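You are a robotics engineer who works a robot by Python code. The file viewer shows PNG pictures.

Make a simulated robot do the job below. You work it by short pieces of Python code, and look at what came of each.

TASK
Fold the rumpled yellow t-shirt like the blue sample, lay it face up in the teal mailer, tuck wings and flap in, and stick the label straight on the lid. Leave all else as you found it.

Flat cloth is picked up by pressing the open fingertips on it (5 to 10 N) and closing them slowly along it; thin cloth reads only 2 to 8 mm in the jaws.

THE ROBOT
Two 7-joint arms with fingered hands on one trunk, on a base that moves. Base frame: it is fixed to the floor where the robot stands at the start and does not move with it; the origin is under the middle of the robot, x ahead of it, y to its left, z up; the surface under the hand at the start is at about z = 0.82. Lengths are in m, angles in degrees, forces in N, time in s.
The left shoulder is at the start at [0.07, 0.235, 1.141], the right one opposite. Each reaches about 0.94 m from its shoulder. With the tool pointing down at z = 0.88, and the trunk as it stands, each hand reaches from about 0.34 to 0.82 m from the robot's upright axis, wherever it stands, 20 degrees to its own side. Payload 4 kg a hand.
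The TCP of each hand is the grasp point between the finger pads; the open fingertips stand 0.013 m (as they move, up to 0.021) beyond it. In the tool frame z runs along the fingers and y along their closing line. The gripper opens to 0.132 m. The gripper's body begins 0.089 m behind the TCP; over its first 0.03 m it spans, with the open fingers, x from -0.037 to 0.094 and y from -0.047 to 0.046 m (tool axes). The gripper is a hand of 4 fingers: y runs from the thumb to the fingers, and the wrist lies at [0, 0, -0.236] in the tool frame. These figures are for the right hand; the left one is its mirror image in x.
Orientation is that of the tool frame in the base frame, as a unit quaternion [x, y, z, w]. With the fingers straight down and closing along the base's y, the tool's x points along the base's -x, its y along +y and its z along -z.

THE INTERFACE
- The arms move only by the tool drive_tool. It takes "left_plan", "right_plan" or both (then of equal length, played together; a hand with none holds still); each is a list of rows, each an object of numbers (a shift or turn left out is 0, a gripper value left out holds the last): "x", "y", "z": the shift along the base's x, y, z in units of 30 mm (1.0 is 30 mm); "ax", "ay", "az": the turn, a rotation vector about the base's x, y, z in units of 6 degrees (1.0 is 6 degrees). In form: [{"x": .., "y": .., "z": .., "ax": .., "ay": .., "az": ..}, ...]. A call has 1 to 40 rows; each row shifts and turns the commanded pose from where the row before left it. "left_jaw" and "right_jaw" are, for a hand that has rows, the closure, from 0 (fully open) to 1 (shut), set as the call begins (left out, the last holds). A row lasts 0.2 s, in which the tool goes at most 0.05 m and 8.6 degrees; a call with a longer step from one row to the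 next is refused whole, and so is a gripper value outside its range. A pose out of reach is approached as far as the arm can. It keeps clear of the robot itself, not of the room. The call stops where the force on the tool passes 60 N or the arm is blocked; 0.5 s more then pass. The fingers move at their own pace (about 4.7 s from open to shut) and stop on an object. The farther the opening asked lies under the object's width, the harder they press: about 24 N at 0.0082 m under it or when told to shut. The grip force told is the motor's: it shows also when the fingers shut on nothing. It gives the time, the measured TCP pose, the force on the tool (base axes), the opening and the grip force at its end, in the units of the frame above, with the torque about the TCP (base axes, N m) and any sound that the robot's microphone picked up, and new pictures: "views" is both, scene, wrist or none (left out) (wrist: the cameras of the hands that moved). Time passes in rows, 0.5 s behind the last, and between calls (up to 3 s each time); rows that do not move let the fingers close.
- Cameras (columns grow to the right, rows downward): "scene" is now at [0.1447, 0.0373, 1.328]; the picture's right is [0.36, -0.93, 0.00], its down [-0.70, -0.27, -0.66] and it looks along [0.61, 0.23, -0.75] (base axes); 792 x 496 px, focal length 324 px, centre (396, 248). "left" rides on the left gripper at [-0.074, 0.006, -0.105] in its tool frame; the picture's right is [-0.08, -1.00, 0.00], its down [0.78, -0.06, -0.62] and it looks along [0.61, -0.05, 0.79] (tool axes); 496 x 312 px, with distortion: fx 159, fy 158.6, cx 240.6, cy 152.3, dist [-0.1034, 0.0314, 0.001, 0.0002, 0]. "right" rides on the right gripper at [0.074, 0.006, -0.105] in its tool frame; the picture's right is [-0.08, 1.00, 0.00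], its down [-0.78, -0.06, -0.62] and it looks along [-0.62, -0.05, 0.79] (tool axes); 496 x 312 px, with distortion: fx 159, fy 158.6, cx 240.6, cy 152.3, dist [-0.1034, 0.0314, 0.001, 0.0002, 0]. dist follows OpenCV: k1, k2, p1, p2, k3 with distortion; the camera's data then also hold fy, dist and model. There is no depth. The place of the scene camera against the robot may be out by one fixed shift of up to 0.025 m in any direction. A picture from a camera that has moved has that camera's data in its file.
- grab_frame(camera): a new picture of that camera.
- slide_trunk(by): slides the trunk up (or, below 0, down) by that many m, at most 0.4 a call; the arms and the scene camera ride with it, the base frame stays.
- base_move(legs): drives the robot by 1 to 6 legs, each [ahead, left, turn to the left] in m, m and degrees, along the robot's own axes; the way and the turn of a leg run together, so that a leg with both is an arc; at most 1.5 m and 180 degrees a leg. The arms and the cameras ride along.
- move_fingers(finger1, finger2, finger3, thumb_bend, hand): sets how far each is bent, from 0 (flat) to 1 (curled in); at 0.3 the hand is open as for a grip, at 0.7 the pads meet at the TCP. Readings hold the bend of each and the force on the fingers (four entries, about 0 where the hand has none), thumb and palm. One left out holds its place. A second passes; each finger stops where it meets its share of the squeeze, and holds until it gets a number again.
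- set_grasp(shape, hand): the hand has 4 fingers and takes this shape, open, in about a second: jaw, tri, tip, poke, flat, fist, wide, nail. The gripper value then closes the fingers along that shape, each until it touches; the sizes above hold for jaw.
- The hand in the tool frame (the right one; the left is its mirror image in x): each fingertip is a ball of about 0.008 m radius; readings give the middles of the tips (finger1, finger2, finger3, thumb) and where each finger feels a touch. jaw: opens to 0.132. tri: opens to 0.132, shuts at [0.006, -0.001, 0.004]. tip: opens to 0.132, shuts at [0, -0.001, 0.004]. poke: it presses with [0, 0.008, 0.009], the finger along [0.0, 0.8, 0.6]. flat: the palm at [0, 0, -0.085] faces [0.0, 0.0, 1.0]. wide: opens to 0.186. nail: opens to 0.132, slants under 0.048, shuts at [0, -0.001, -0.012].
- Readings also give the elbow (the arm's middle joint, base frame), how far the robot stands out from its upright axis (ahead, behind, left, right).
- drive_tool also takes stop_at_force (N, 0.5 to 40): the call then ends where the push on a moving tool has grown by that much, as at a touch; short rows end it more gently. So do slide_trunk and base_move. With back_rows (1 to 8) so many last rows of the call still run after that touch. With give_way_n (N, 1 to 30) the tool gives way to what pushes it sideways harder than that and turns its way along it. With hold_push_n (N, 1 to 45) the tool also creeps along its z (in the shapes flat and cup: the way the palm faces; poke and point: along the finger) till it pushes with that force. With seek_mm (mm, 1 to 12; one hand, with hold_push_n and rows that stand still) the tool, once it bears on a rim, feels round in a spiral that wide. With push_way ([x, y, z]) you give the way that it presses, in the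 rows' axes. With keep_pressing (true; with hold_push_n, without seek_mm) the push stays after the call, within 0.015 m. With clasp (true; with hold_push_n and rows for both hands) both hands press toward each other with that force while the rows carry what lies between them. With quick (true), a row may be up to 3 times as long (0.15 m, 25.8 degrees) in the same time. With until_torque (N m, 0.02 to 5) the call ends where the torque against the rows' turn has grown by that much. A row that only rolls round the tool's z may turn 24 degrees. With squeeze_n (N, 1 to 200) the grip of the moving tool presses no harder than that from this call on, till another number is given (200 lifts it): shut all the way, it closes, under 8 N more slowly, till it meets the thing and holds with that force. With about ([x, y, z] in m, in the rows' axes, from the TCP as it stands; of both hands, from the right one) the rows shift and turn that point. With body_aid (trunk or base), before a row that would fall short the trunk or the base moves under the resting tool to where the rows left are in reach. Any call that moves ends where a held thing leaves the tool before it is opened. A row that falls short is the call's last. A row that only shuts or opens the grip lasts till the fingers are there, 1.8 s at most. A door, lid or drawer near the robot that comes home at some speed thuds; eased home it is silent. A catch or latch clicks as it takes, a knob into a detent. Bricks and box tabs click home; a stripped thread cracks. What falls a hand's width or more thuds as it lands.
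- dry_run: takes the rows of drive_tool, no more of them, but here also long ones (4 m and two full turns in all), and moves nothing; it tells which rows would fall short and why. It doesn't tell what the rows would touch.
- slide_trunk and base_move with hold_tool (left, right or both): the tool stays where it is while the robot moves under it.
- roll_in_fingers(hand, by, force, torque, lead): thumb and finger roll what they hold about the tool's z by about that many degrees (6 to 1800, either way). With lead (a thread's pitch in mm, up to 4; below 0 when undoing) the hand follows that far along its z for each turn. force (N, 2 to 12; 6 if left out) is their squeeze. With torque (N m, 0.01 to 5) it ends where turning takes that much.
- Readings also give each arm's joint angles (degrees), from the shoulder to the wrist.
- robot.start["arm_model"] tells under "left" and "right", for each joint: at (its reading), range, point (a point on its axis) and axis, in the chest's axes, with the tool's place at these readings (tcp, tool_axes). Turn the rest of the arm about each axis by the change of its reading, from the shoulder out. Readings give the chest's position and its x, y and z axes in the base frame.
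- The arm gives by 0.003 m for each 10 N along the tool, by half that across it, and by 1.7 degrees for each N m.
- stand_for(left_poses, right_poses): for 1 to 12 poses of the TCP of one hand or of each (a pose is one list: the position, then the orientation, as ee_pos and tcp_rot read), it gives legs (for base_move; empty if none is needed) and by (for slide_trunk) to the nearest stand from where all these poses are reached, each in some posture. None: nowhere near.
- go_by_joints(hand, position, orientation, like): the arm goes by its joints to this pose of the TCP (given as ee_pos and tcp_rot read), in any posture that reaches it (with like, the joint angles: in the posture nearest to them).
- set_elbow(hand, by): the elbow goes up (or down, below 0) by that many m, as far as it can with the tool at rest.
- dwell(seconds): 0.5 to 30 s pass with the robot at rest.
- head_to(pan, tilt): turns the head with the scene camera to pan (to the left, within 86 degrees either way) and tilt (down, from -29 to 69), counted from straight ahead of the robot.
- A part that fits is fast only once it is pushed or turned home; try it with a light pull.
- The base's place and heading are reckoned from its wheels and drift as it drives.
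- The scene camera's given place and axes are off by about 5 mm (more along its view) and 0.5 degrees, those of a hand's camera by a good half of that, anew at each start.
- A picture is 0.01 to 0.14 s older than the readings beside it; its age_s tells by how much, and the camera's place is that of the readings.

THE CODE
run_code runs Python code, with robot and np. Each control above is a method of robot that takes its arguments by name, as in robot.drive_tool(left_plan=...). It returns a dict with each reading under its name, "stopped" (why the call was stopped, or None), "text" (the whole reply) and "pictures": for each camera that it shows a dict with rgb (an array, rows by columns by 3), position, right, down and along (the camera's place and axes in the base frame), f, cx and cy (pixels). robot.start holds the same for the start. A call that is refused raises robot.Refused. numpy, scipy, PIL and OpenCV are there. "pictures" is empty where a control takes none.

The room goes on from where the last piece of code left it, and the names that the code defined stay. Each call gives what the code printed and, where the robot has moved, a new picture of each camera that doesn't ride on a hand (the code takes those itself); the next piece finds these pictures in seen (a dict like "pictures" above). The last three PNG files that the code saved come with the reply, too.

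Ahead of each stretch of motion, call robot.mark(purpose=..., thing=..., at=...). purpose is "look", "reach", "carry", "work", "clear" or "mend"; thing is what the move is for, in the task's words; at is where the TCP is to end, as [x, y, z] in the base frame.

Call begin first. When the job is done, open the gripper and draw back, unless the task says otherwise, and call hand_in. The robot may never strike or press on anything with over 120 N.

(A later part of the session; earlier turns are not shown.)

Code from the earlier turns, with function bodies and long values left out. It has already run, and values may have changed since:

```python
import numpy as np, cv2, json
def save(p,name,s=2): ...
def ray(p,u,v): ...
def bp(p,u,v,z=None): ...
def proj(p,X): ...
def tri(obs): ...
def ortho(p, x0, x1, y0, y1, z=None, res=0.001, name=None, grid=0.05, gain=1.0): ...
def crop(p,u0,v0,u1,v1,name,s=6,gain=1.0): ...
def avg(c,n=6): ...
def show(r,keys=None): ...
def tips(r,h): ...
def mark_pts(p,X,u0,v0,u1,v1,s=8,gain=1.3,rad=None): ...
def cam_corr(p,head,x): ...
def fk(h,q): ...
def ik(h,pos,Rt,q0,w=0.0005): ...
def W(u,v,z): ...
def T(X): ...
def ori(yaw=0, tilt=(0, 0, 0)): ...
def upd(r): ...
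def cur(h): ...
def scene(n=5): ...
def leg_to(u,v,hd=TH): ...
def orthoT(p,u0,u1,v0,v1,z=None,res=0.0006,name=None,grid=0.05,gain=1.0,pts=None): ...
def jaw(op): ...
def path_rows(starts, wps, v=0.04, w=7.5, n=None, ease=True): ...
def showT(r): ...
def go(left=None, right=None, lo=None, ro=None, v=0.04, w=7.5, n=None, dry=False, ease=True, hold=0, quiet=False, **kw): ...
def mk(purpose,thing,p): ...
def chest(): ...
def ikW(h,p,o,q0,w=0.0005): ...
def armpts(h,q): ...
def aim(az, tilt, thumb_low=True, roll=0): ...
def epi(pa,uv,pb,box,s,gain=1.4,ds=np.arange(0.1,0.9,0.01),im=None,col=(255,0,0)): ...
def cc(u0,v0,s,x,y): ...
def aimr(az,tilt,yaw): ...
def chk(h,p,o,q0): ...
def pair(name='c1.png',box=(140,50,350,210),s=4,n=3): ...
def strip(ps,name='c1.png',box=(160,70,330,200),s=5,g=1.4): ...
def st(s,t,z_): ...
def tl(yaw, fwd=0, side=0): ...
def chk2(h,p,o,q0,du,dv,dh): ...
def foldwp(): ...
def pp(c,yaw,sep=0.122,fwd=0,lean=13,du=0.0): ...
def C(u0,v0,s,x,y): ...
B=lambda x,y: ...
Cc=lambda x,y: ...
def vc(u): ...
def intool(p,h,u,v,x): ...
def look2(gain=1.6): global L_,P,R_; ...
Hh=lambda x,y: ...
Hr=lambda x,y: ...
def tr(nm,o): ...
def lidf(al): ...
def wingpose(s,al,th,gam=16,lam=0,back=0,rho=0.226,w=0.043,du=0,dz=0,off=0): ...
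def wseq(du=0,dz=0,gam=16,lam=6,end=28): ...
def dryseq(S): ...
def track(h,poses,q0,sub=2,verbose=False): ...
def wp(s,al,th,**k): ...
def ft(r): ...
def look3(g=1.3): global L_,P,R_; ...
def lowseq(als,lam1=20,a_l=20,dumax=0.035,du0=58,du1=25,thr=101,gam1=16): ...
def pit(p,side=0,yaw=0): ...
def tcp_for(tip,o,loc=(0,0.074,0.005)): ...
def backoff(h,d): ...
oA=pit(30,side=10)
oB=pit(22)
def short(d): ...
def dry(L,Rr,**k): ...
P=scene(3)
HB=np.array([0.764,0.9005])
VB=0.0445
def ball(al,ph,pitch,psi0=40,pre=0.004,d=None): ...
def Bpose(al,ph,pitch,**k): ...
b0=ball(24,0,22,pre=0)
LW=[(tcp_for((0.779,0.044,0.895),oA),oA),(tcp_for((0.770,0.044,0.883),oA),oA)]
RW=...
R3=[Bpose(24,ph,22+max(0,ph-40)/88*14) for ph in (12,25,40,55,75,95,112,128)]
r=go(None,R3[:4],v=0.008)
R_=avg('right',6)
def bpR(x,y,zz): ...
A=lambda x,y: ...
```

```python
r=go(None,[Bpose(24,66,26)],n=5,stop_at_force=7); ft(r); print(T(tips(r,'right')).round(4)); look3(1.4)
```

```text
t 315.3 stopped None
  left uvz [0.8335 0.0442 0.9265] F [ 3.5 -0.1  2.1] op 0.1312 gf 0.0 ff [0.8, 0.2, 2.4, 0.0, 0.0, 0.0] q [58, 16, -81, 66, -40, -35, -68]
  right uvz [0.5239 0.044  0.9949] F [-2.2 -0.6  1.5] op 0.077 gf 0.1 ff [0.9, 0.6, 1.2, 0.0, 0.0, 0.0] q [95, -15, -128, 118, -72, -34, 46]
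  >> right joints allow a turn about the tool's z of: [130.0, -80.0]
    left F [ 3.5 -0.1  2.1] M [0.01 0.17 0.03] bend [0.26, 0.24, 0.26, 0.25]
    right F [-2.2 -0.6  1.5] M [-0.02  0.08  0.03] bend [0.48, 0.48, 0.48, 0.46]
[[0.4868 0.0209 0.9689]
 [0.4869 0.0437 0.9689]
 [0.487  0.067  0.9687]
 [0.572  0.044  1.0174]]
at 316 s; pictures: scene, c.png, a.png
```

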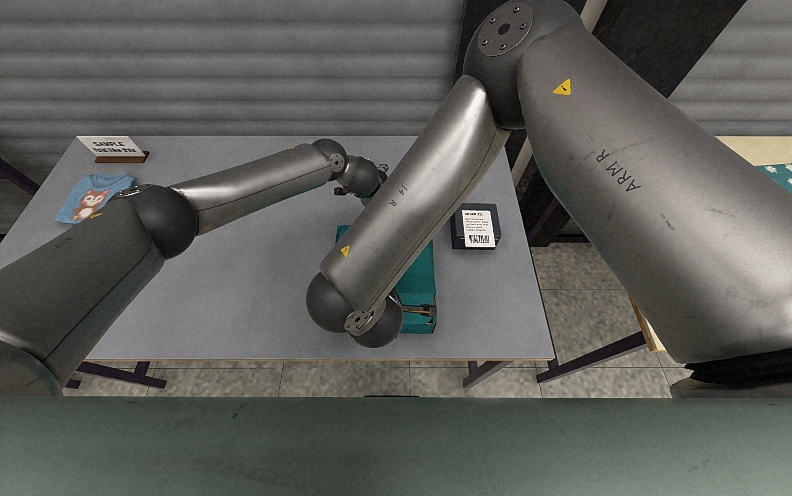

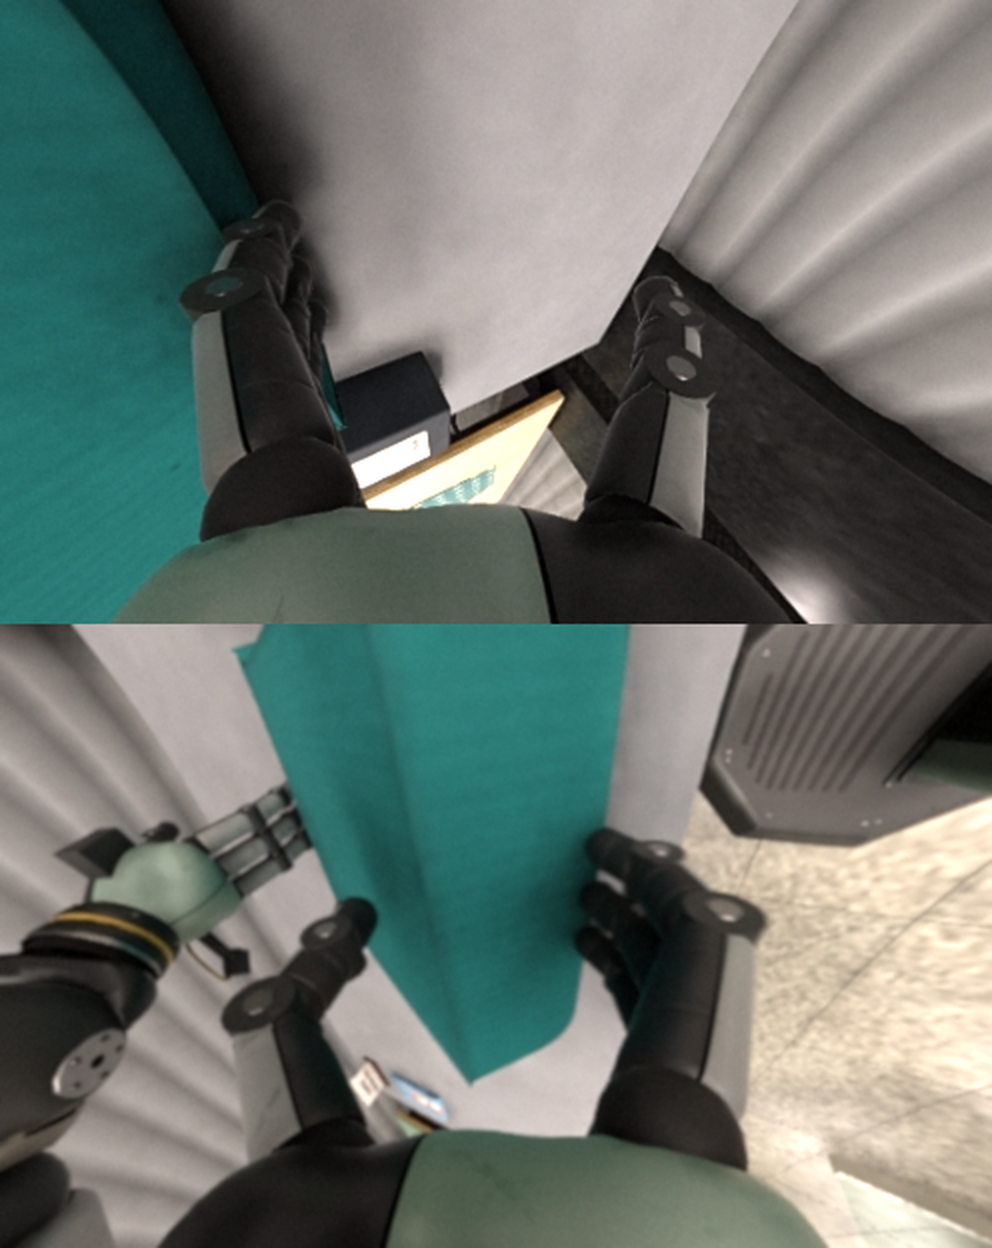

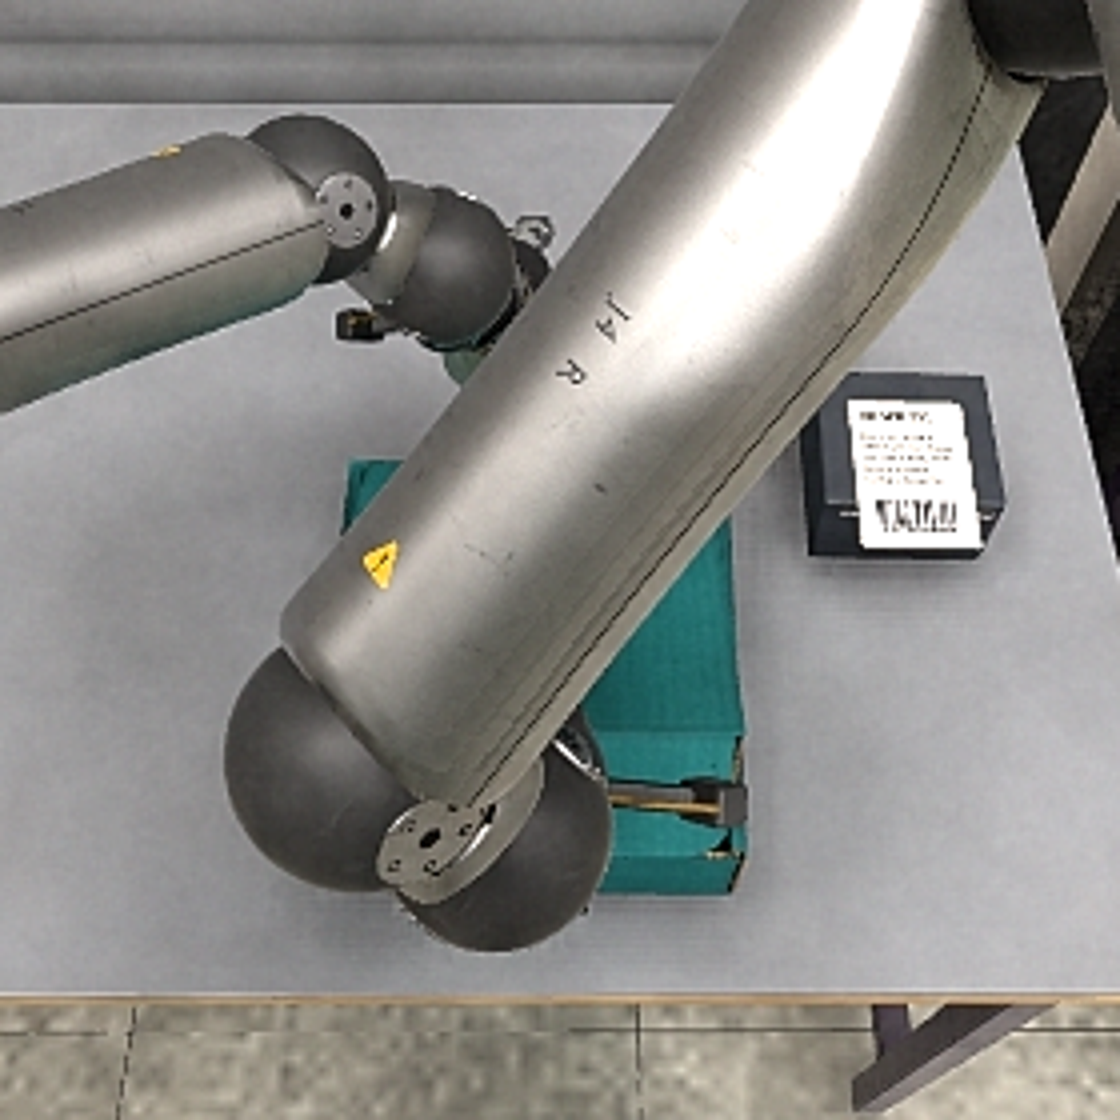

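```python
R4=[Bpose(24,ph,pi_) for ph,pi_ in ((85,29),(100,32),(114,35),(126,37))]
r=go(None,R4,v=0.008); ft(r); print(T(tips(r,'right')).round(4)); look3(1.5)
```

```text
t 318.2 stopped None
  left uvz [0.8339 0.0441 0.9256] F [ 4.9 -0.1  1.4] op 0.1315 gf 0.1 ff [2.1, 1.0, 1.6, 0.1, 0.0, 0.0] q [58, 16, -82, 66, -39, -36, -68]
  right uvz [0.5693 0.044  0.9805] F [-3.4  0.3  0.1] op 0.0856 gf 0.0 ff [1.2, 1.1, 0.9, 0.0, 0.0, 0.0] q [90, -16, -132, 112, -77, -44, 47]
  >> right joints allow a turn about the tool's z of: [130.0, -220.0]
    left F [ 4.9 -0.1  1.4] M [0.03 0.02 0.01] bend [0.29, 0.3, 0.3, 0.3]
    right F [-3.4  0.3  0.1] M [-0.03  0.07 -0.02] bend [0.44, 0.44, 0.44, 0.44]
[[0.5329 0.0207 0.9454]
 [0.5326 0.044  0.9469]
 [0.5326 0.0665 0.9468]
 [0.6124 0.0445 1.0075]]
at 319 s; pictures: scene, c.png, a.png
```

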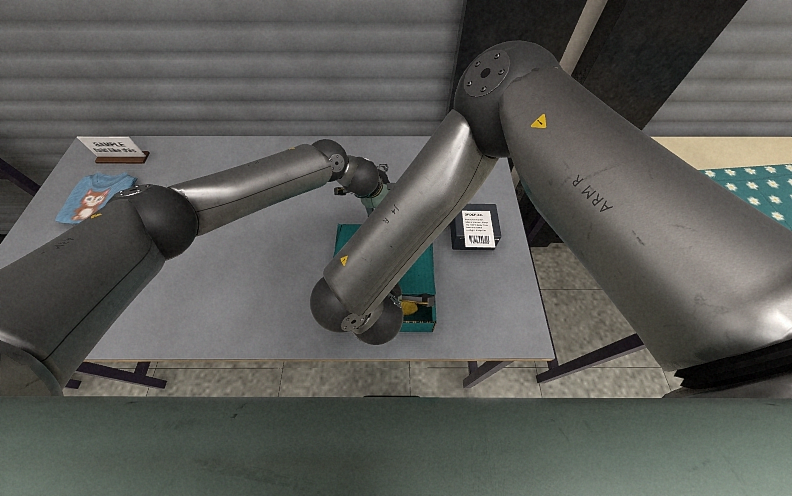

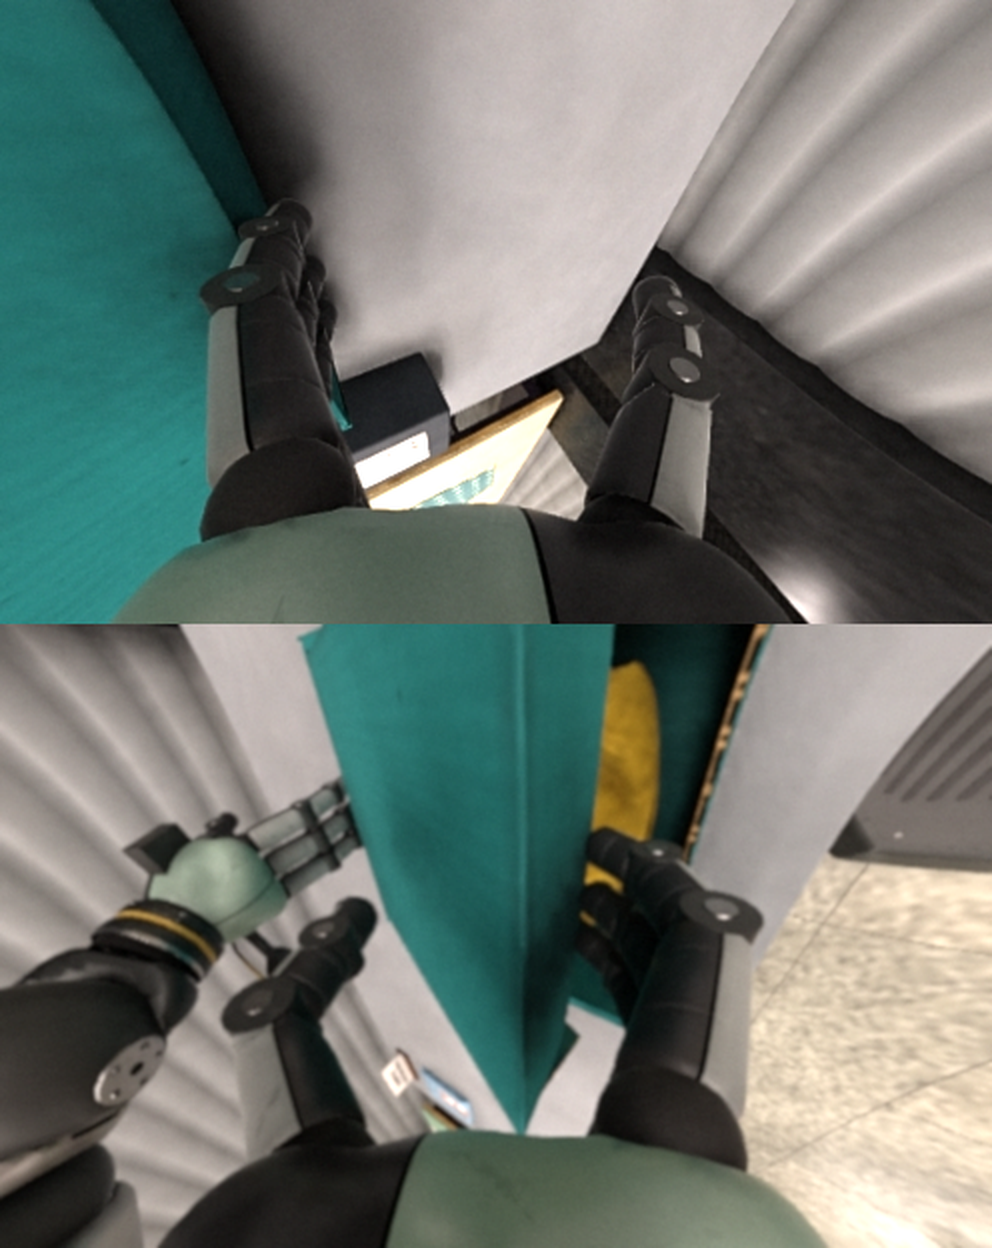

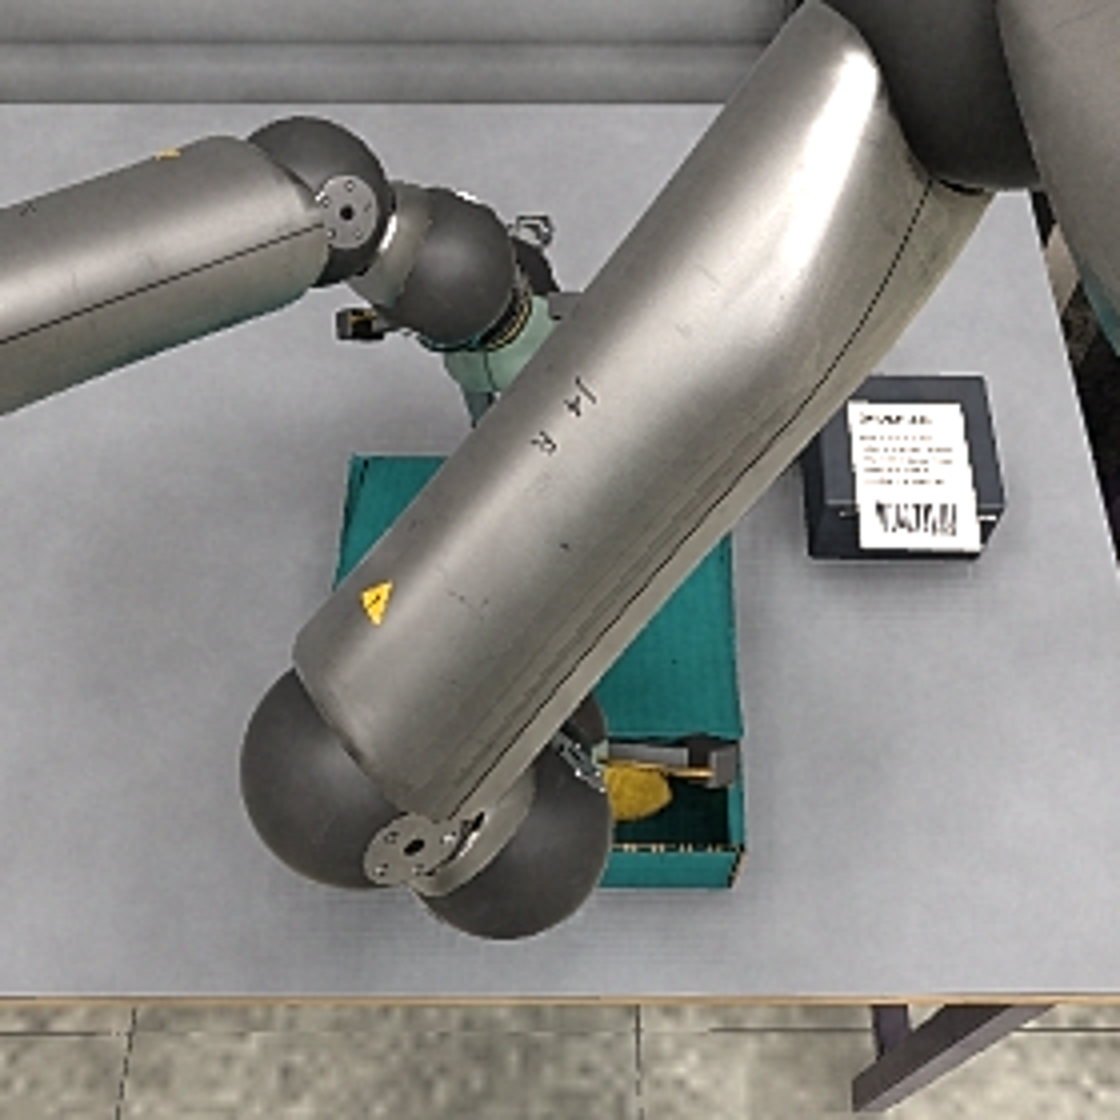

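```python
def Bt(u,zz,pitch): o=pit(pitch); return tcp_for((u,VB,zz),o,(0,0.0497,0.005)),o
r=go(None,[Bt(0.512,0.950,35),Bt(0.492,0.962,32),Bt(0.486,0.985,28)],v=0.011); ft(r); print(T(tips(r,'right')).round(4)); look3(1.5)
R_=avg('right',6); crop(R_,110,0,400,270,'b.png',4,1.7)
```

```text
t 320.7 stopped None
  left uvz [0.8318 0.0445 0.925 ] F [ 1.1 -0.5  0.6] op 0.1315 gf 0.0 ff [0.6, 0.1, 0.4, 0.0, 0.0, 0.1] q [58, 16, -82, 66, -39, -36, -68]
  right uvz [0.5278 0.0456 1.0134] F [-0.4  0.3 -0.2] op 0.0848 gf 0.1 ff [0.2, 0.1, 0.0, 0.0, 0.0, 0.1] q [94, -12, -124, 120, -78, -35, 46]
  >> right joints allow a turn about the tool's z of: [130.0, -130.0]
    left F [ 1.1 -0.5  0.6] M [0.05 0.06 0.05] bend [0.3, 0.3, 0.29, 0.3]
    right F [-0.4  0.3 -0.2] M [-0.05 -0.02 -0.03] bend [0.44, 0.44, 0.44, 0.44]
[[0.4867 0.022  0.9842]
 [0.4854 0.0455 0.9851]
 [0.4863 0.0678 0.9856]
 [0.575  0.0461 1.0353]]
at 321 s; pictures: scene, c.png, a.png, b.png
```

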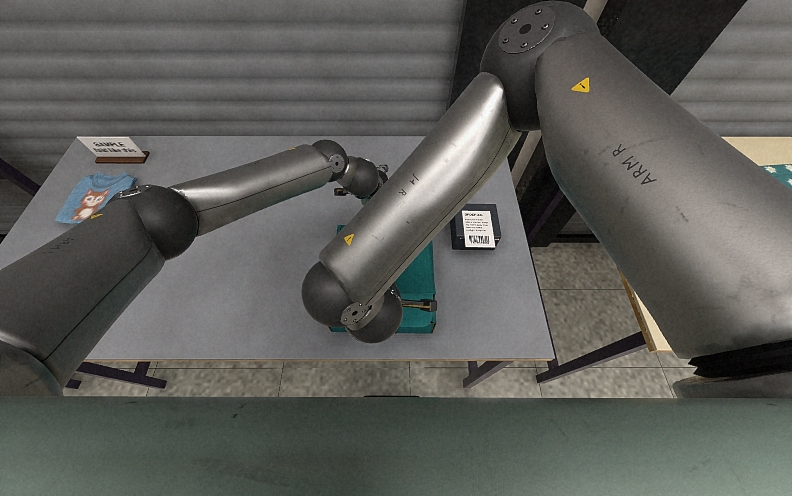

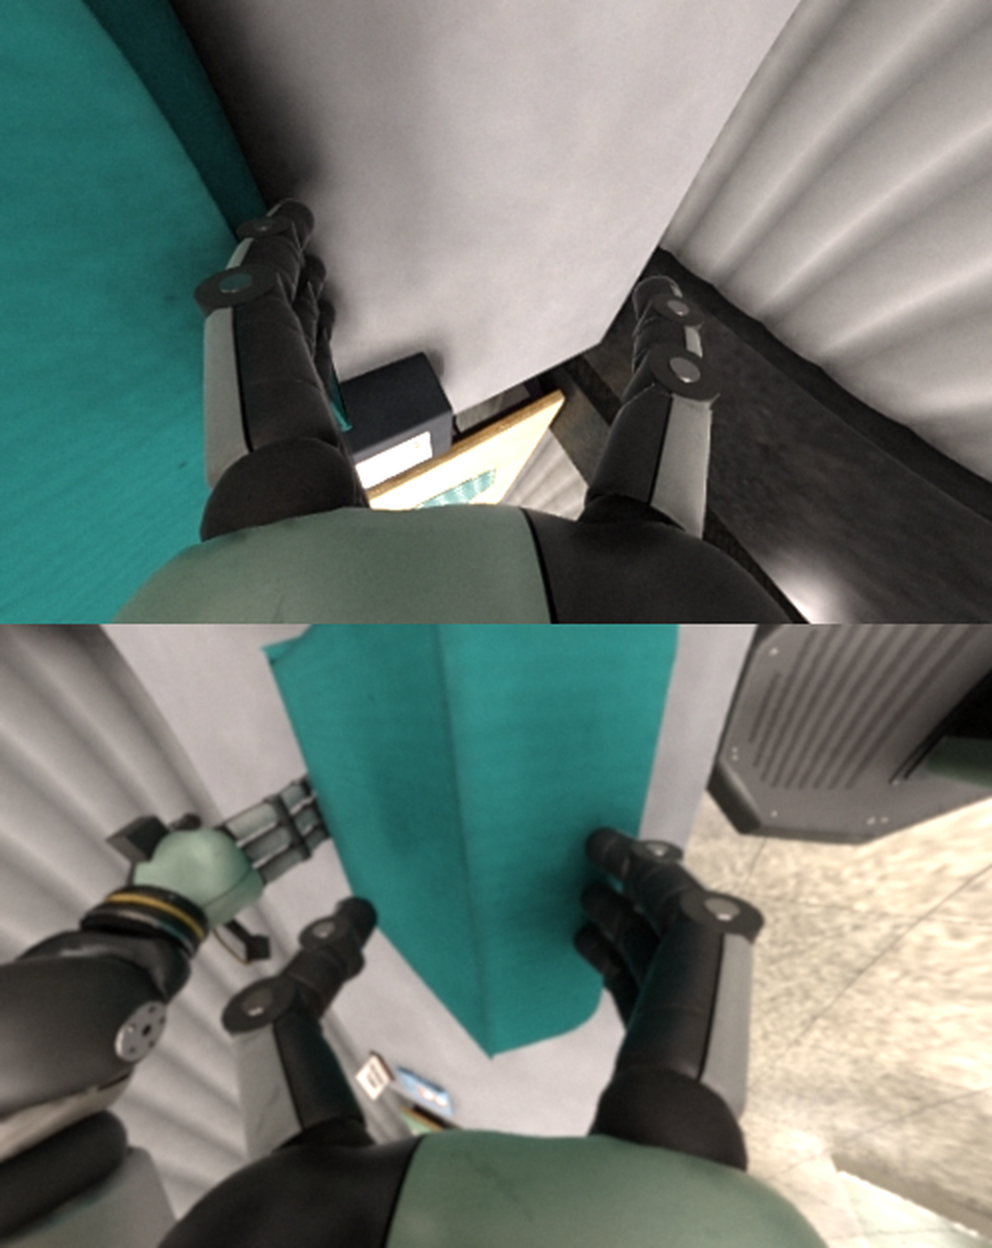

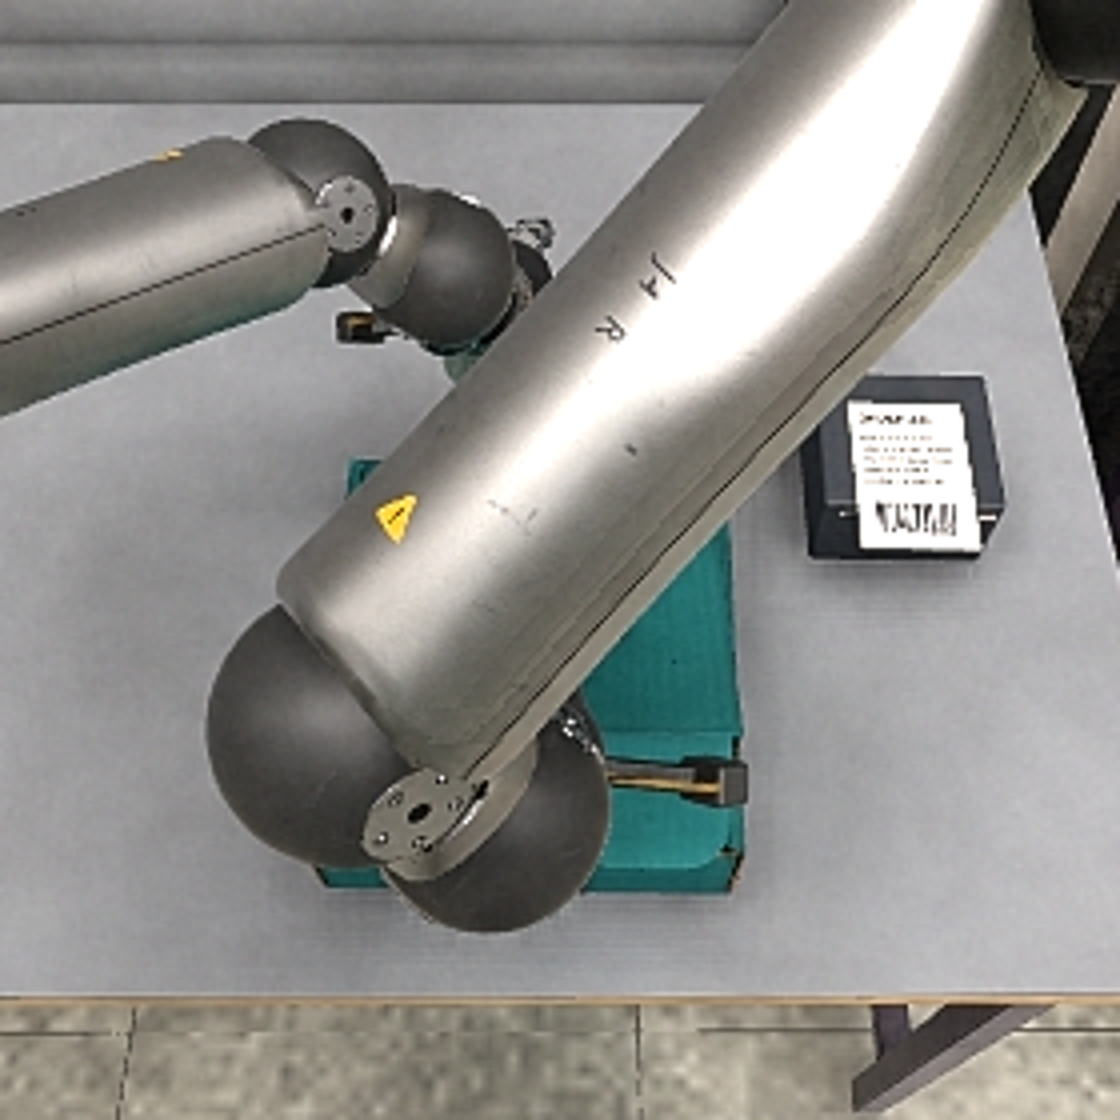

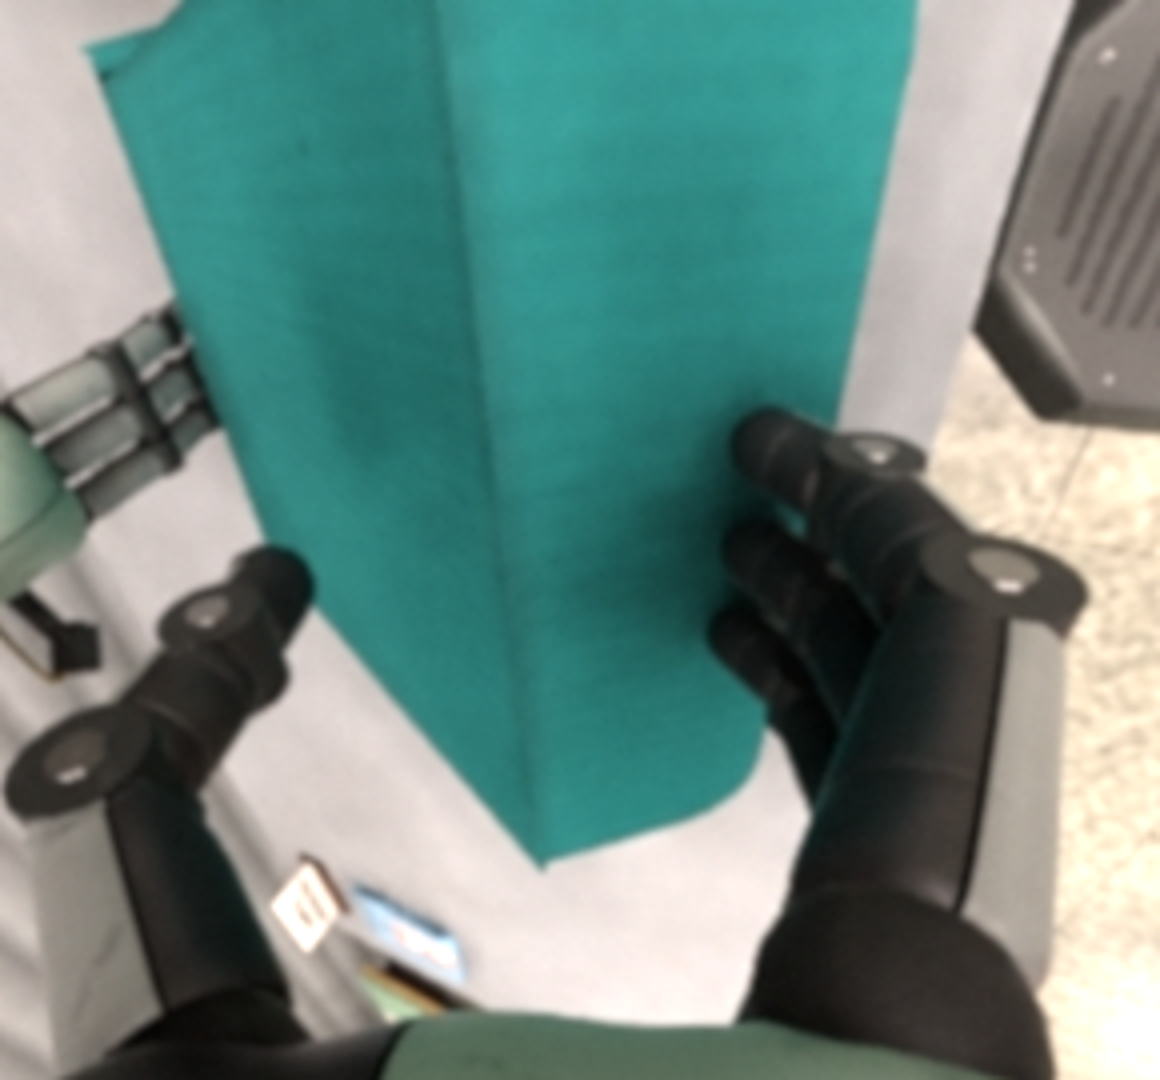

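```python
def Bq(al,ph,pitch,d,pre=0.003):
    a=np.radians(al); b=np.radians(al-ph)
    cr=HB+0.263*np.array([-np.cos(a),np.sin(a)]); t=np.array([-np.cos(b),np.sin(b)]); n=np.array([np.sin(b),np.cos(b)])
    c=cr+d*t+0.009*n; c=c+pre*(HB-c)/np.linalg.norm(HB-c); print((al,ph),c.round(4))
    return Bt(c[0],c[1],pitch)
R5=[Bq(24,86,29,0.045),Bq(22,102,30,0.043),Bq(18.5,113,30,0.042),Bq(15,112,30,0.042)]
mk('work','tuck the flap into the teal mailer',(0.55,0.044,0.94))
r=go(None,R5,v=0.008); ft(r); print(T(tips(r,'right')).round(4)); look3(1.5)
```

```text
(24, 86) [0.4976 0.9712]
(22, 102) [0.5067 0.9576]
(18.5, 113) [0.5119 0.9409]
(15, 112) [0.5091 0.9255]
t 323.6 stopped None
  left uvz [0.832  0.0444 0.9252] F [ 2.  -0.4  0.8] op 0.1315 gf 0.0 ff [0.5, 0.6, 0.6, 0.0, 0.0, 0.0] q [58, 16, -82, 66, -39, -35, -68]
  right uvz [0.5495 0.0437 0.9549] F [-2.2  0.1  1.3] op 0.0856 gf 0.1 ff [0.5, 0.9, 0.5, 0.0, 0.7, 0.0] q [86, -11, -130, 110, -72, -42, 37]
  >> right joints allow a turn about the tool's z of: [140.0, -210.0]
    left F [ 2.  -0.4  0.8] M [0.04 0.06 0.05] bend [0.3, 0.3, 0.3, 0.3]
    right F [-2.2  0.1  1.3] M [-0.04  0.01  0.  ] bend [0.44, 0.44, 0.44, 0.44]
[[0.5091 0.021  0.9251]
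 [0.5087 0.0429 0.9247]
 [0.5087 0.0663 0.9236]
 [0.5969 0.0434 0.9792]]
at 324 s; pictures: scene, c.png, a.png
```

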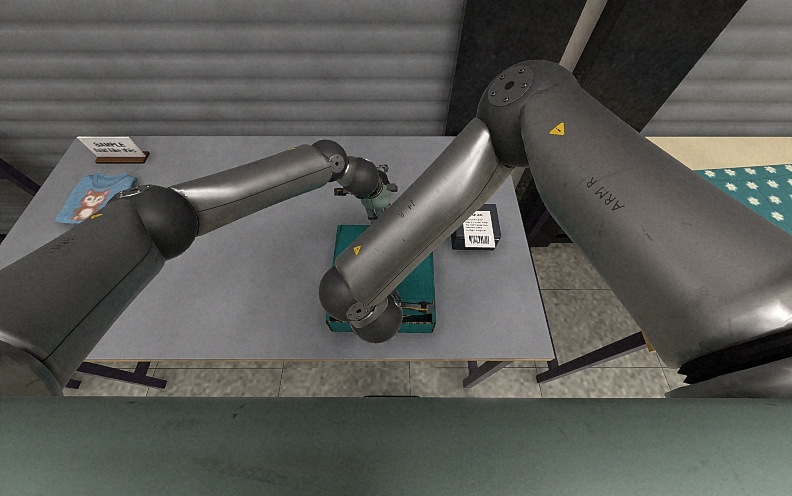

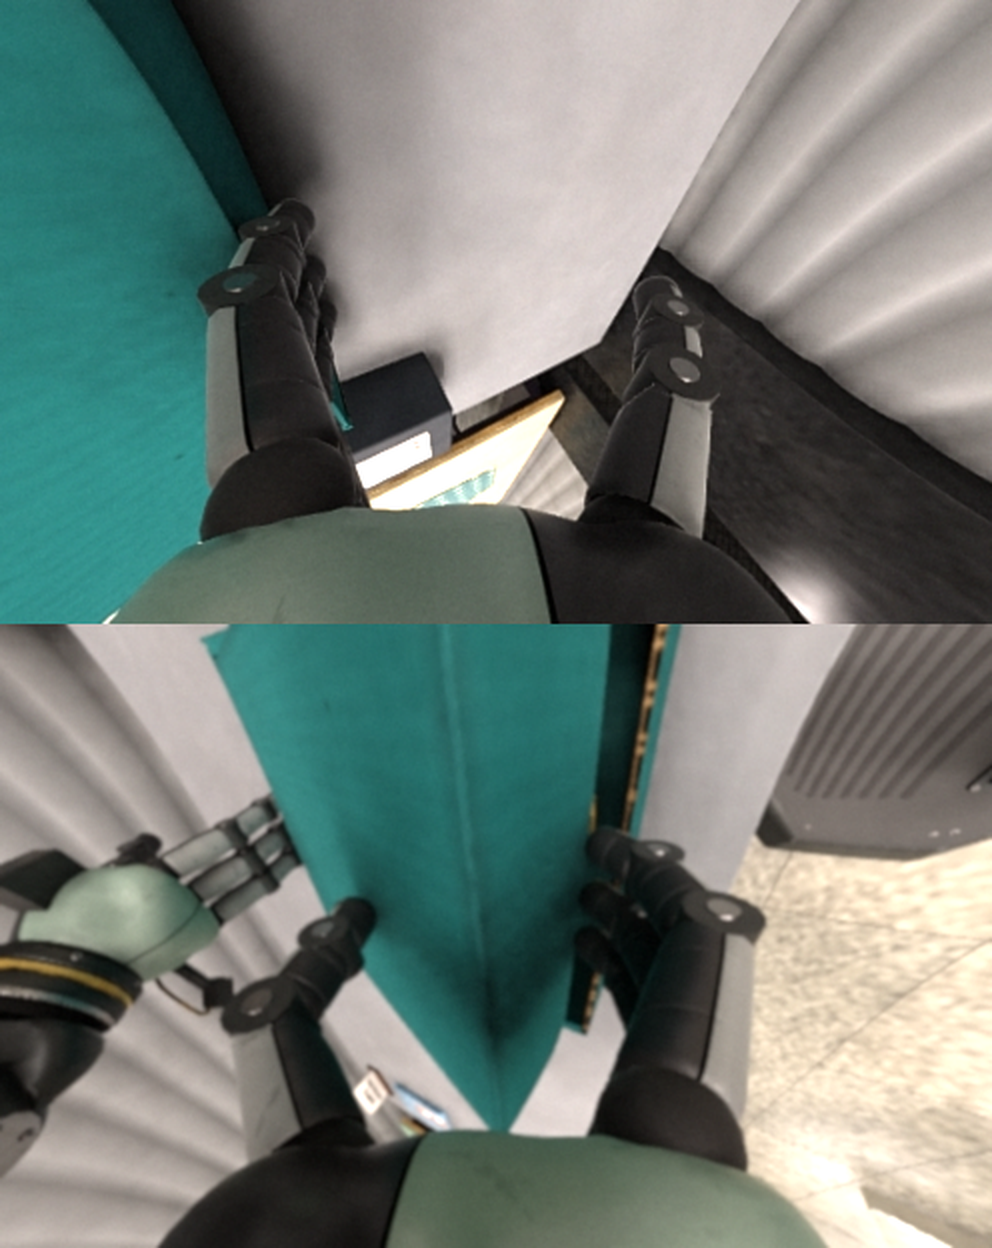

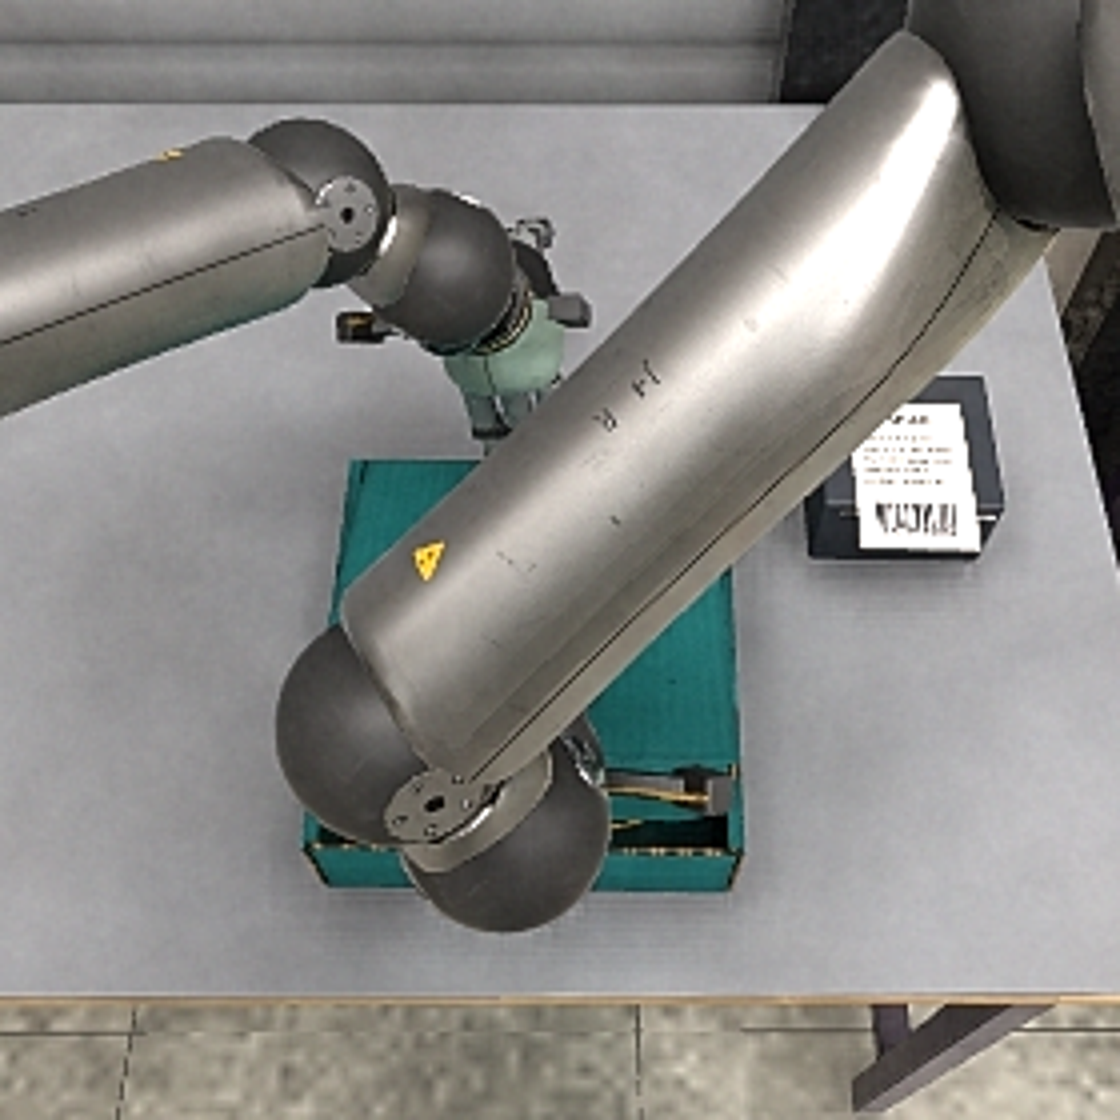

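```python
R_=avg('right',6); crop(R_,200,0,360,270,'b.png',4,1.9)
A=lambda x,y:C(250,110,4,x,y)
for zz in (0.975,0.985,0.995,1.005): print(zz,'scene crease',T(bp(P,*A(738,766),zz)).round(4),'Rcam',bpR(*Hr(445,632),zz),bpR(*Hr(470,880),zz),bpR(*Hr(502,1140),zz))
for zz in (0.905,0.915,0.925,0.935): print(zz,'edge',bpR(*Hr(608,640),zz),bpR(*Hr(594,810),zz),bpR(*Hr(562,1020),zz))
print('wall top',bpR(*Hr(661,640),0.9),bpR(*Hr(632,820),0.9),bpR(*Hr(586,1028),0.9))
print('scene wall',T(bp(P,*A(660,851),0.898)).round(4),T(bp(P,*A(350,460),0.898)).round(4))
```

```text
0.975 scene crease [ 0.5208 -0.0692  0.975 ] Rcam [ 0.5384 -0.0416  0.975 ] [0.5386 0.0155 0.975 ] [0.5348 0.2285 0.975 ]
0.985 scene crease [ 0.5171 -0.0679  0.985 ] Rcam [ 0.5317 -0.0399  0.985 ] [0.5319 0.0088 0.985 ] [0.5286 0.191  0.985 ]
0.995 scene crease [ 0.5133 -0.0667  0.995 ] Rcam [ 0.525  -0.0383  0.995 ] [0.5252 0.0022 0.995 ] [0.5224 0.1535 0.995 ]
1.005 scene crease [ 0.5095 -0.0654  1.005 ] Rcam [ 0.5183 -0.0366  1.005 ] [ 0.5184 -0.0044  1.005 ] [0.5162 0.116  1.005 ]
0.905 edge [ 0.5214 -0.0431  0.905 ] [0.5194 0.0136 0.905 ] [0.5208 0.1593 0.905 ]
0.915 edge [ 0.5193 -0.0422  0.915 ] [0.5175 0.0105 0.915 ] [0.5187 0.1457 0.915 ]
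0.925 edge [ 0.5172 -0.0413  0.925 ] [0.5155 0.0073 0.925 ] [0.5166 0.132  0.925 ]
0.935 edge [ 0.5151 -0.0403  0.935 ] [0.5135 0.0042 0.935 ] [0.5146 0.1184 0.935 ]
wall top [ 0.5058 -0.0418  0.9   ] [0.5041 0.0176 0.9   ] [0.5042 0.1651 0.9   ]
scene wall [ 0.498  -0.0325  0.898 ] [0.7597 0.172  0.898 ]
at 324 s; pictures: b.png
```

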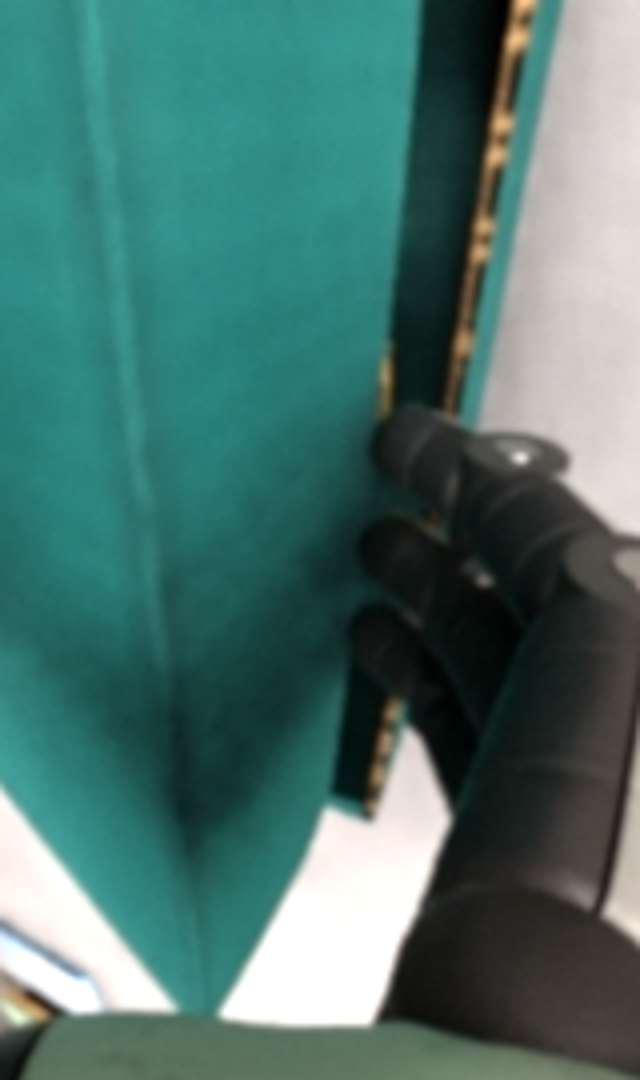

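```python
R6=[Bt(0.5095,0.925,24),Bt(0.509,0.922,18),Bt(0.507,0.9125,13)]
r=go(None,R6,v=0.006,w=2.5); ft(r); print(T(tips(r,'right')).round(4)); look3(1.5)
```

```text
t 326.2 stopped None
  left uvz [0.832  0.0445 0.9254] F [ 3.1 -0.4  1.2] op 0.1315 gf 0.1 ff [1.6, 0.6, 0.6, 0.0, 0.1, 0.1] q [58, 16, -82, 66, -39, -35, -68]
  right uvz [0.5523 0.0449 0.9302] F [-5.1  0.2  3. ] op 0.0856 gf 0.0 ff [1.1, 1.1, 1.3, 0.0, 4.6, 0.0] q [86, -2, -127, 104, -58, -26, 15]
  >> right joints allow a turn about the tool's z of: [170.0, -200.0]
    left F [ 3.1 -0.4  1.2] M [0.04 0.06 0.02] bend [0.3, 0.3, 0.3, 0.3]
    right F [-5.1  0.2  3. ] M [-0.05 -0.3  -0.02] bend [0.44, 0.44, 0.44, 0.44]
[[0.5041 0.0219 0.9124]
 [0.504  0.045  0.9138]
 [0.5032 0.0678 0.9133]
 [0.6036 0.0449 0.9382]]
at 327 s; pictures: scene, c.png, a.png
```

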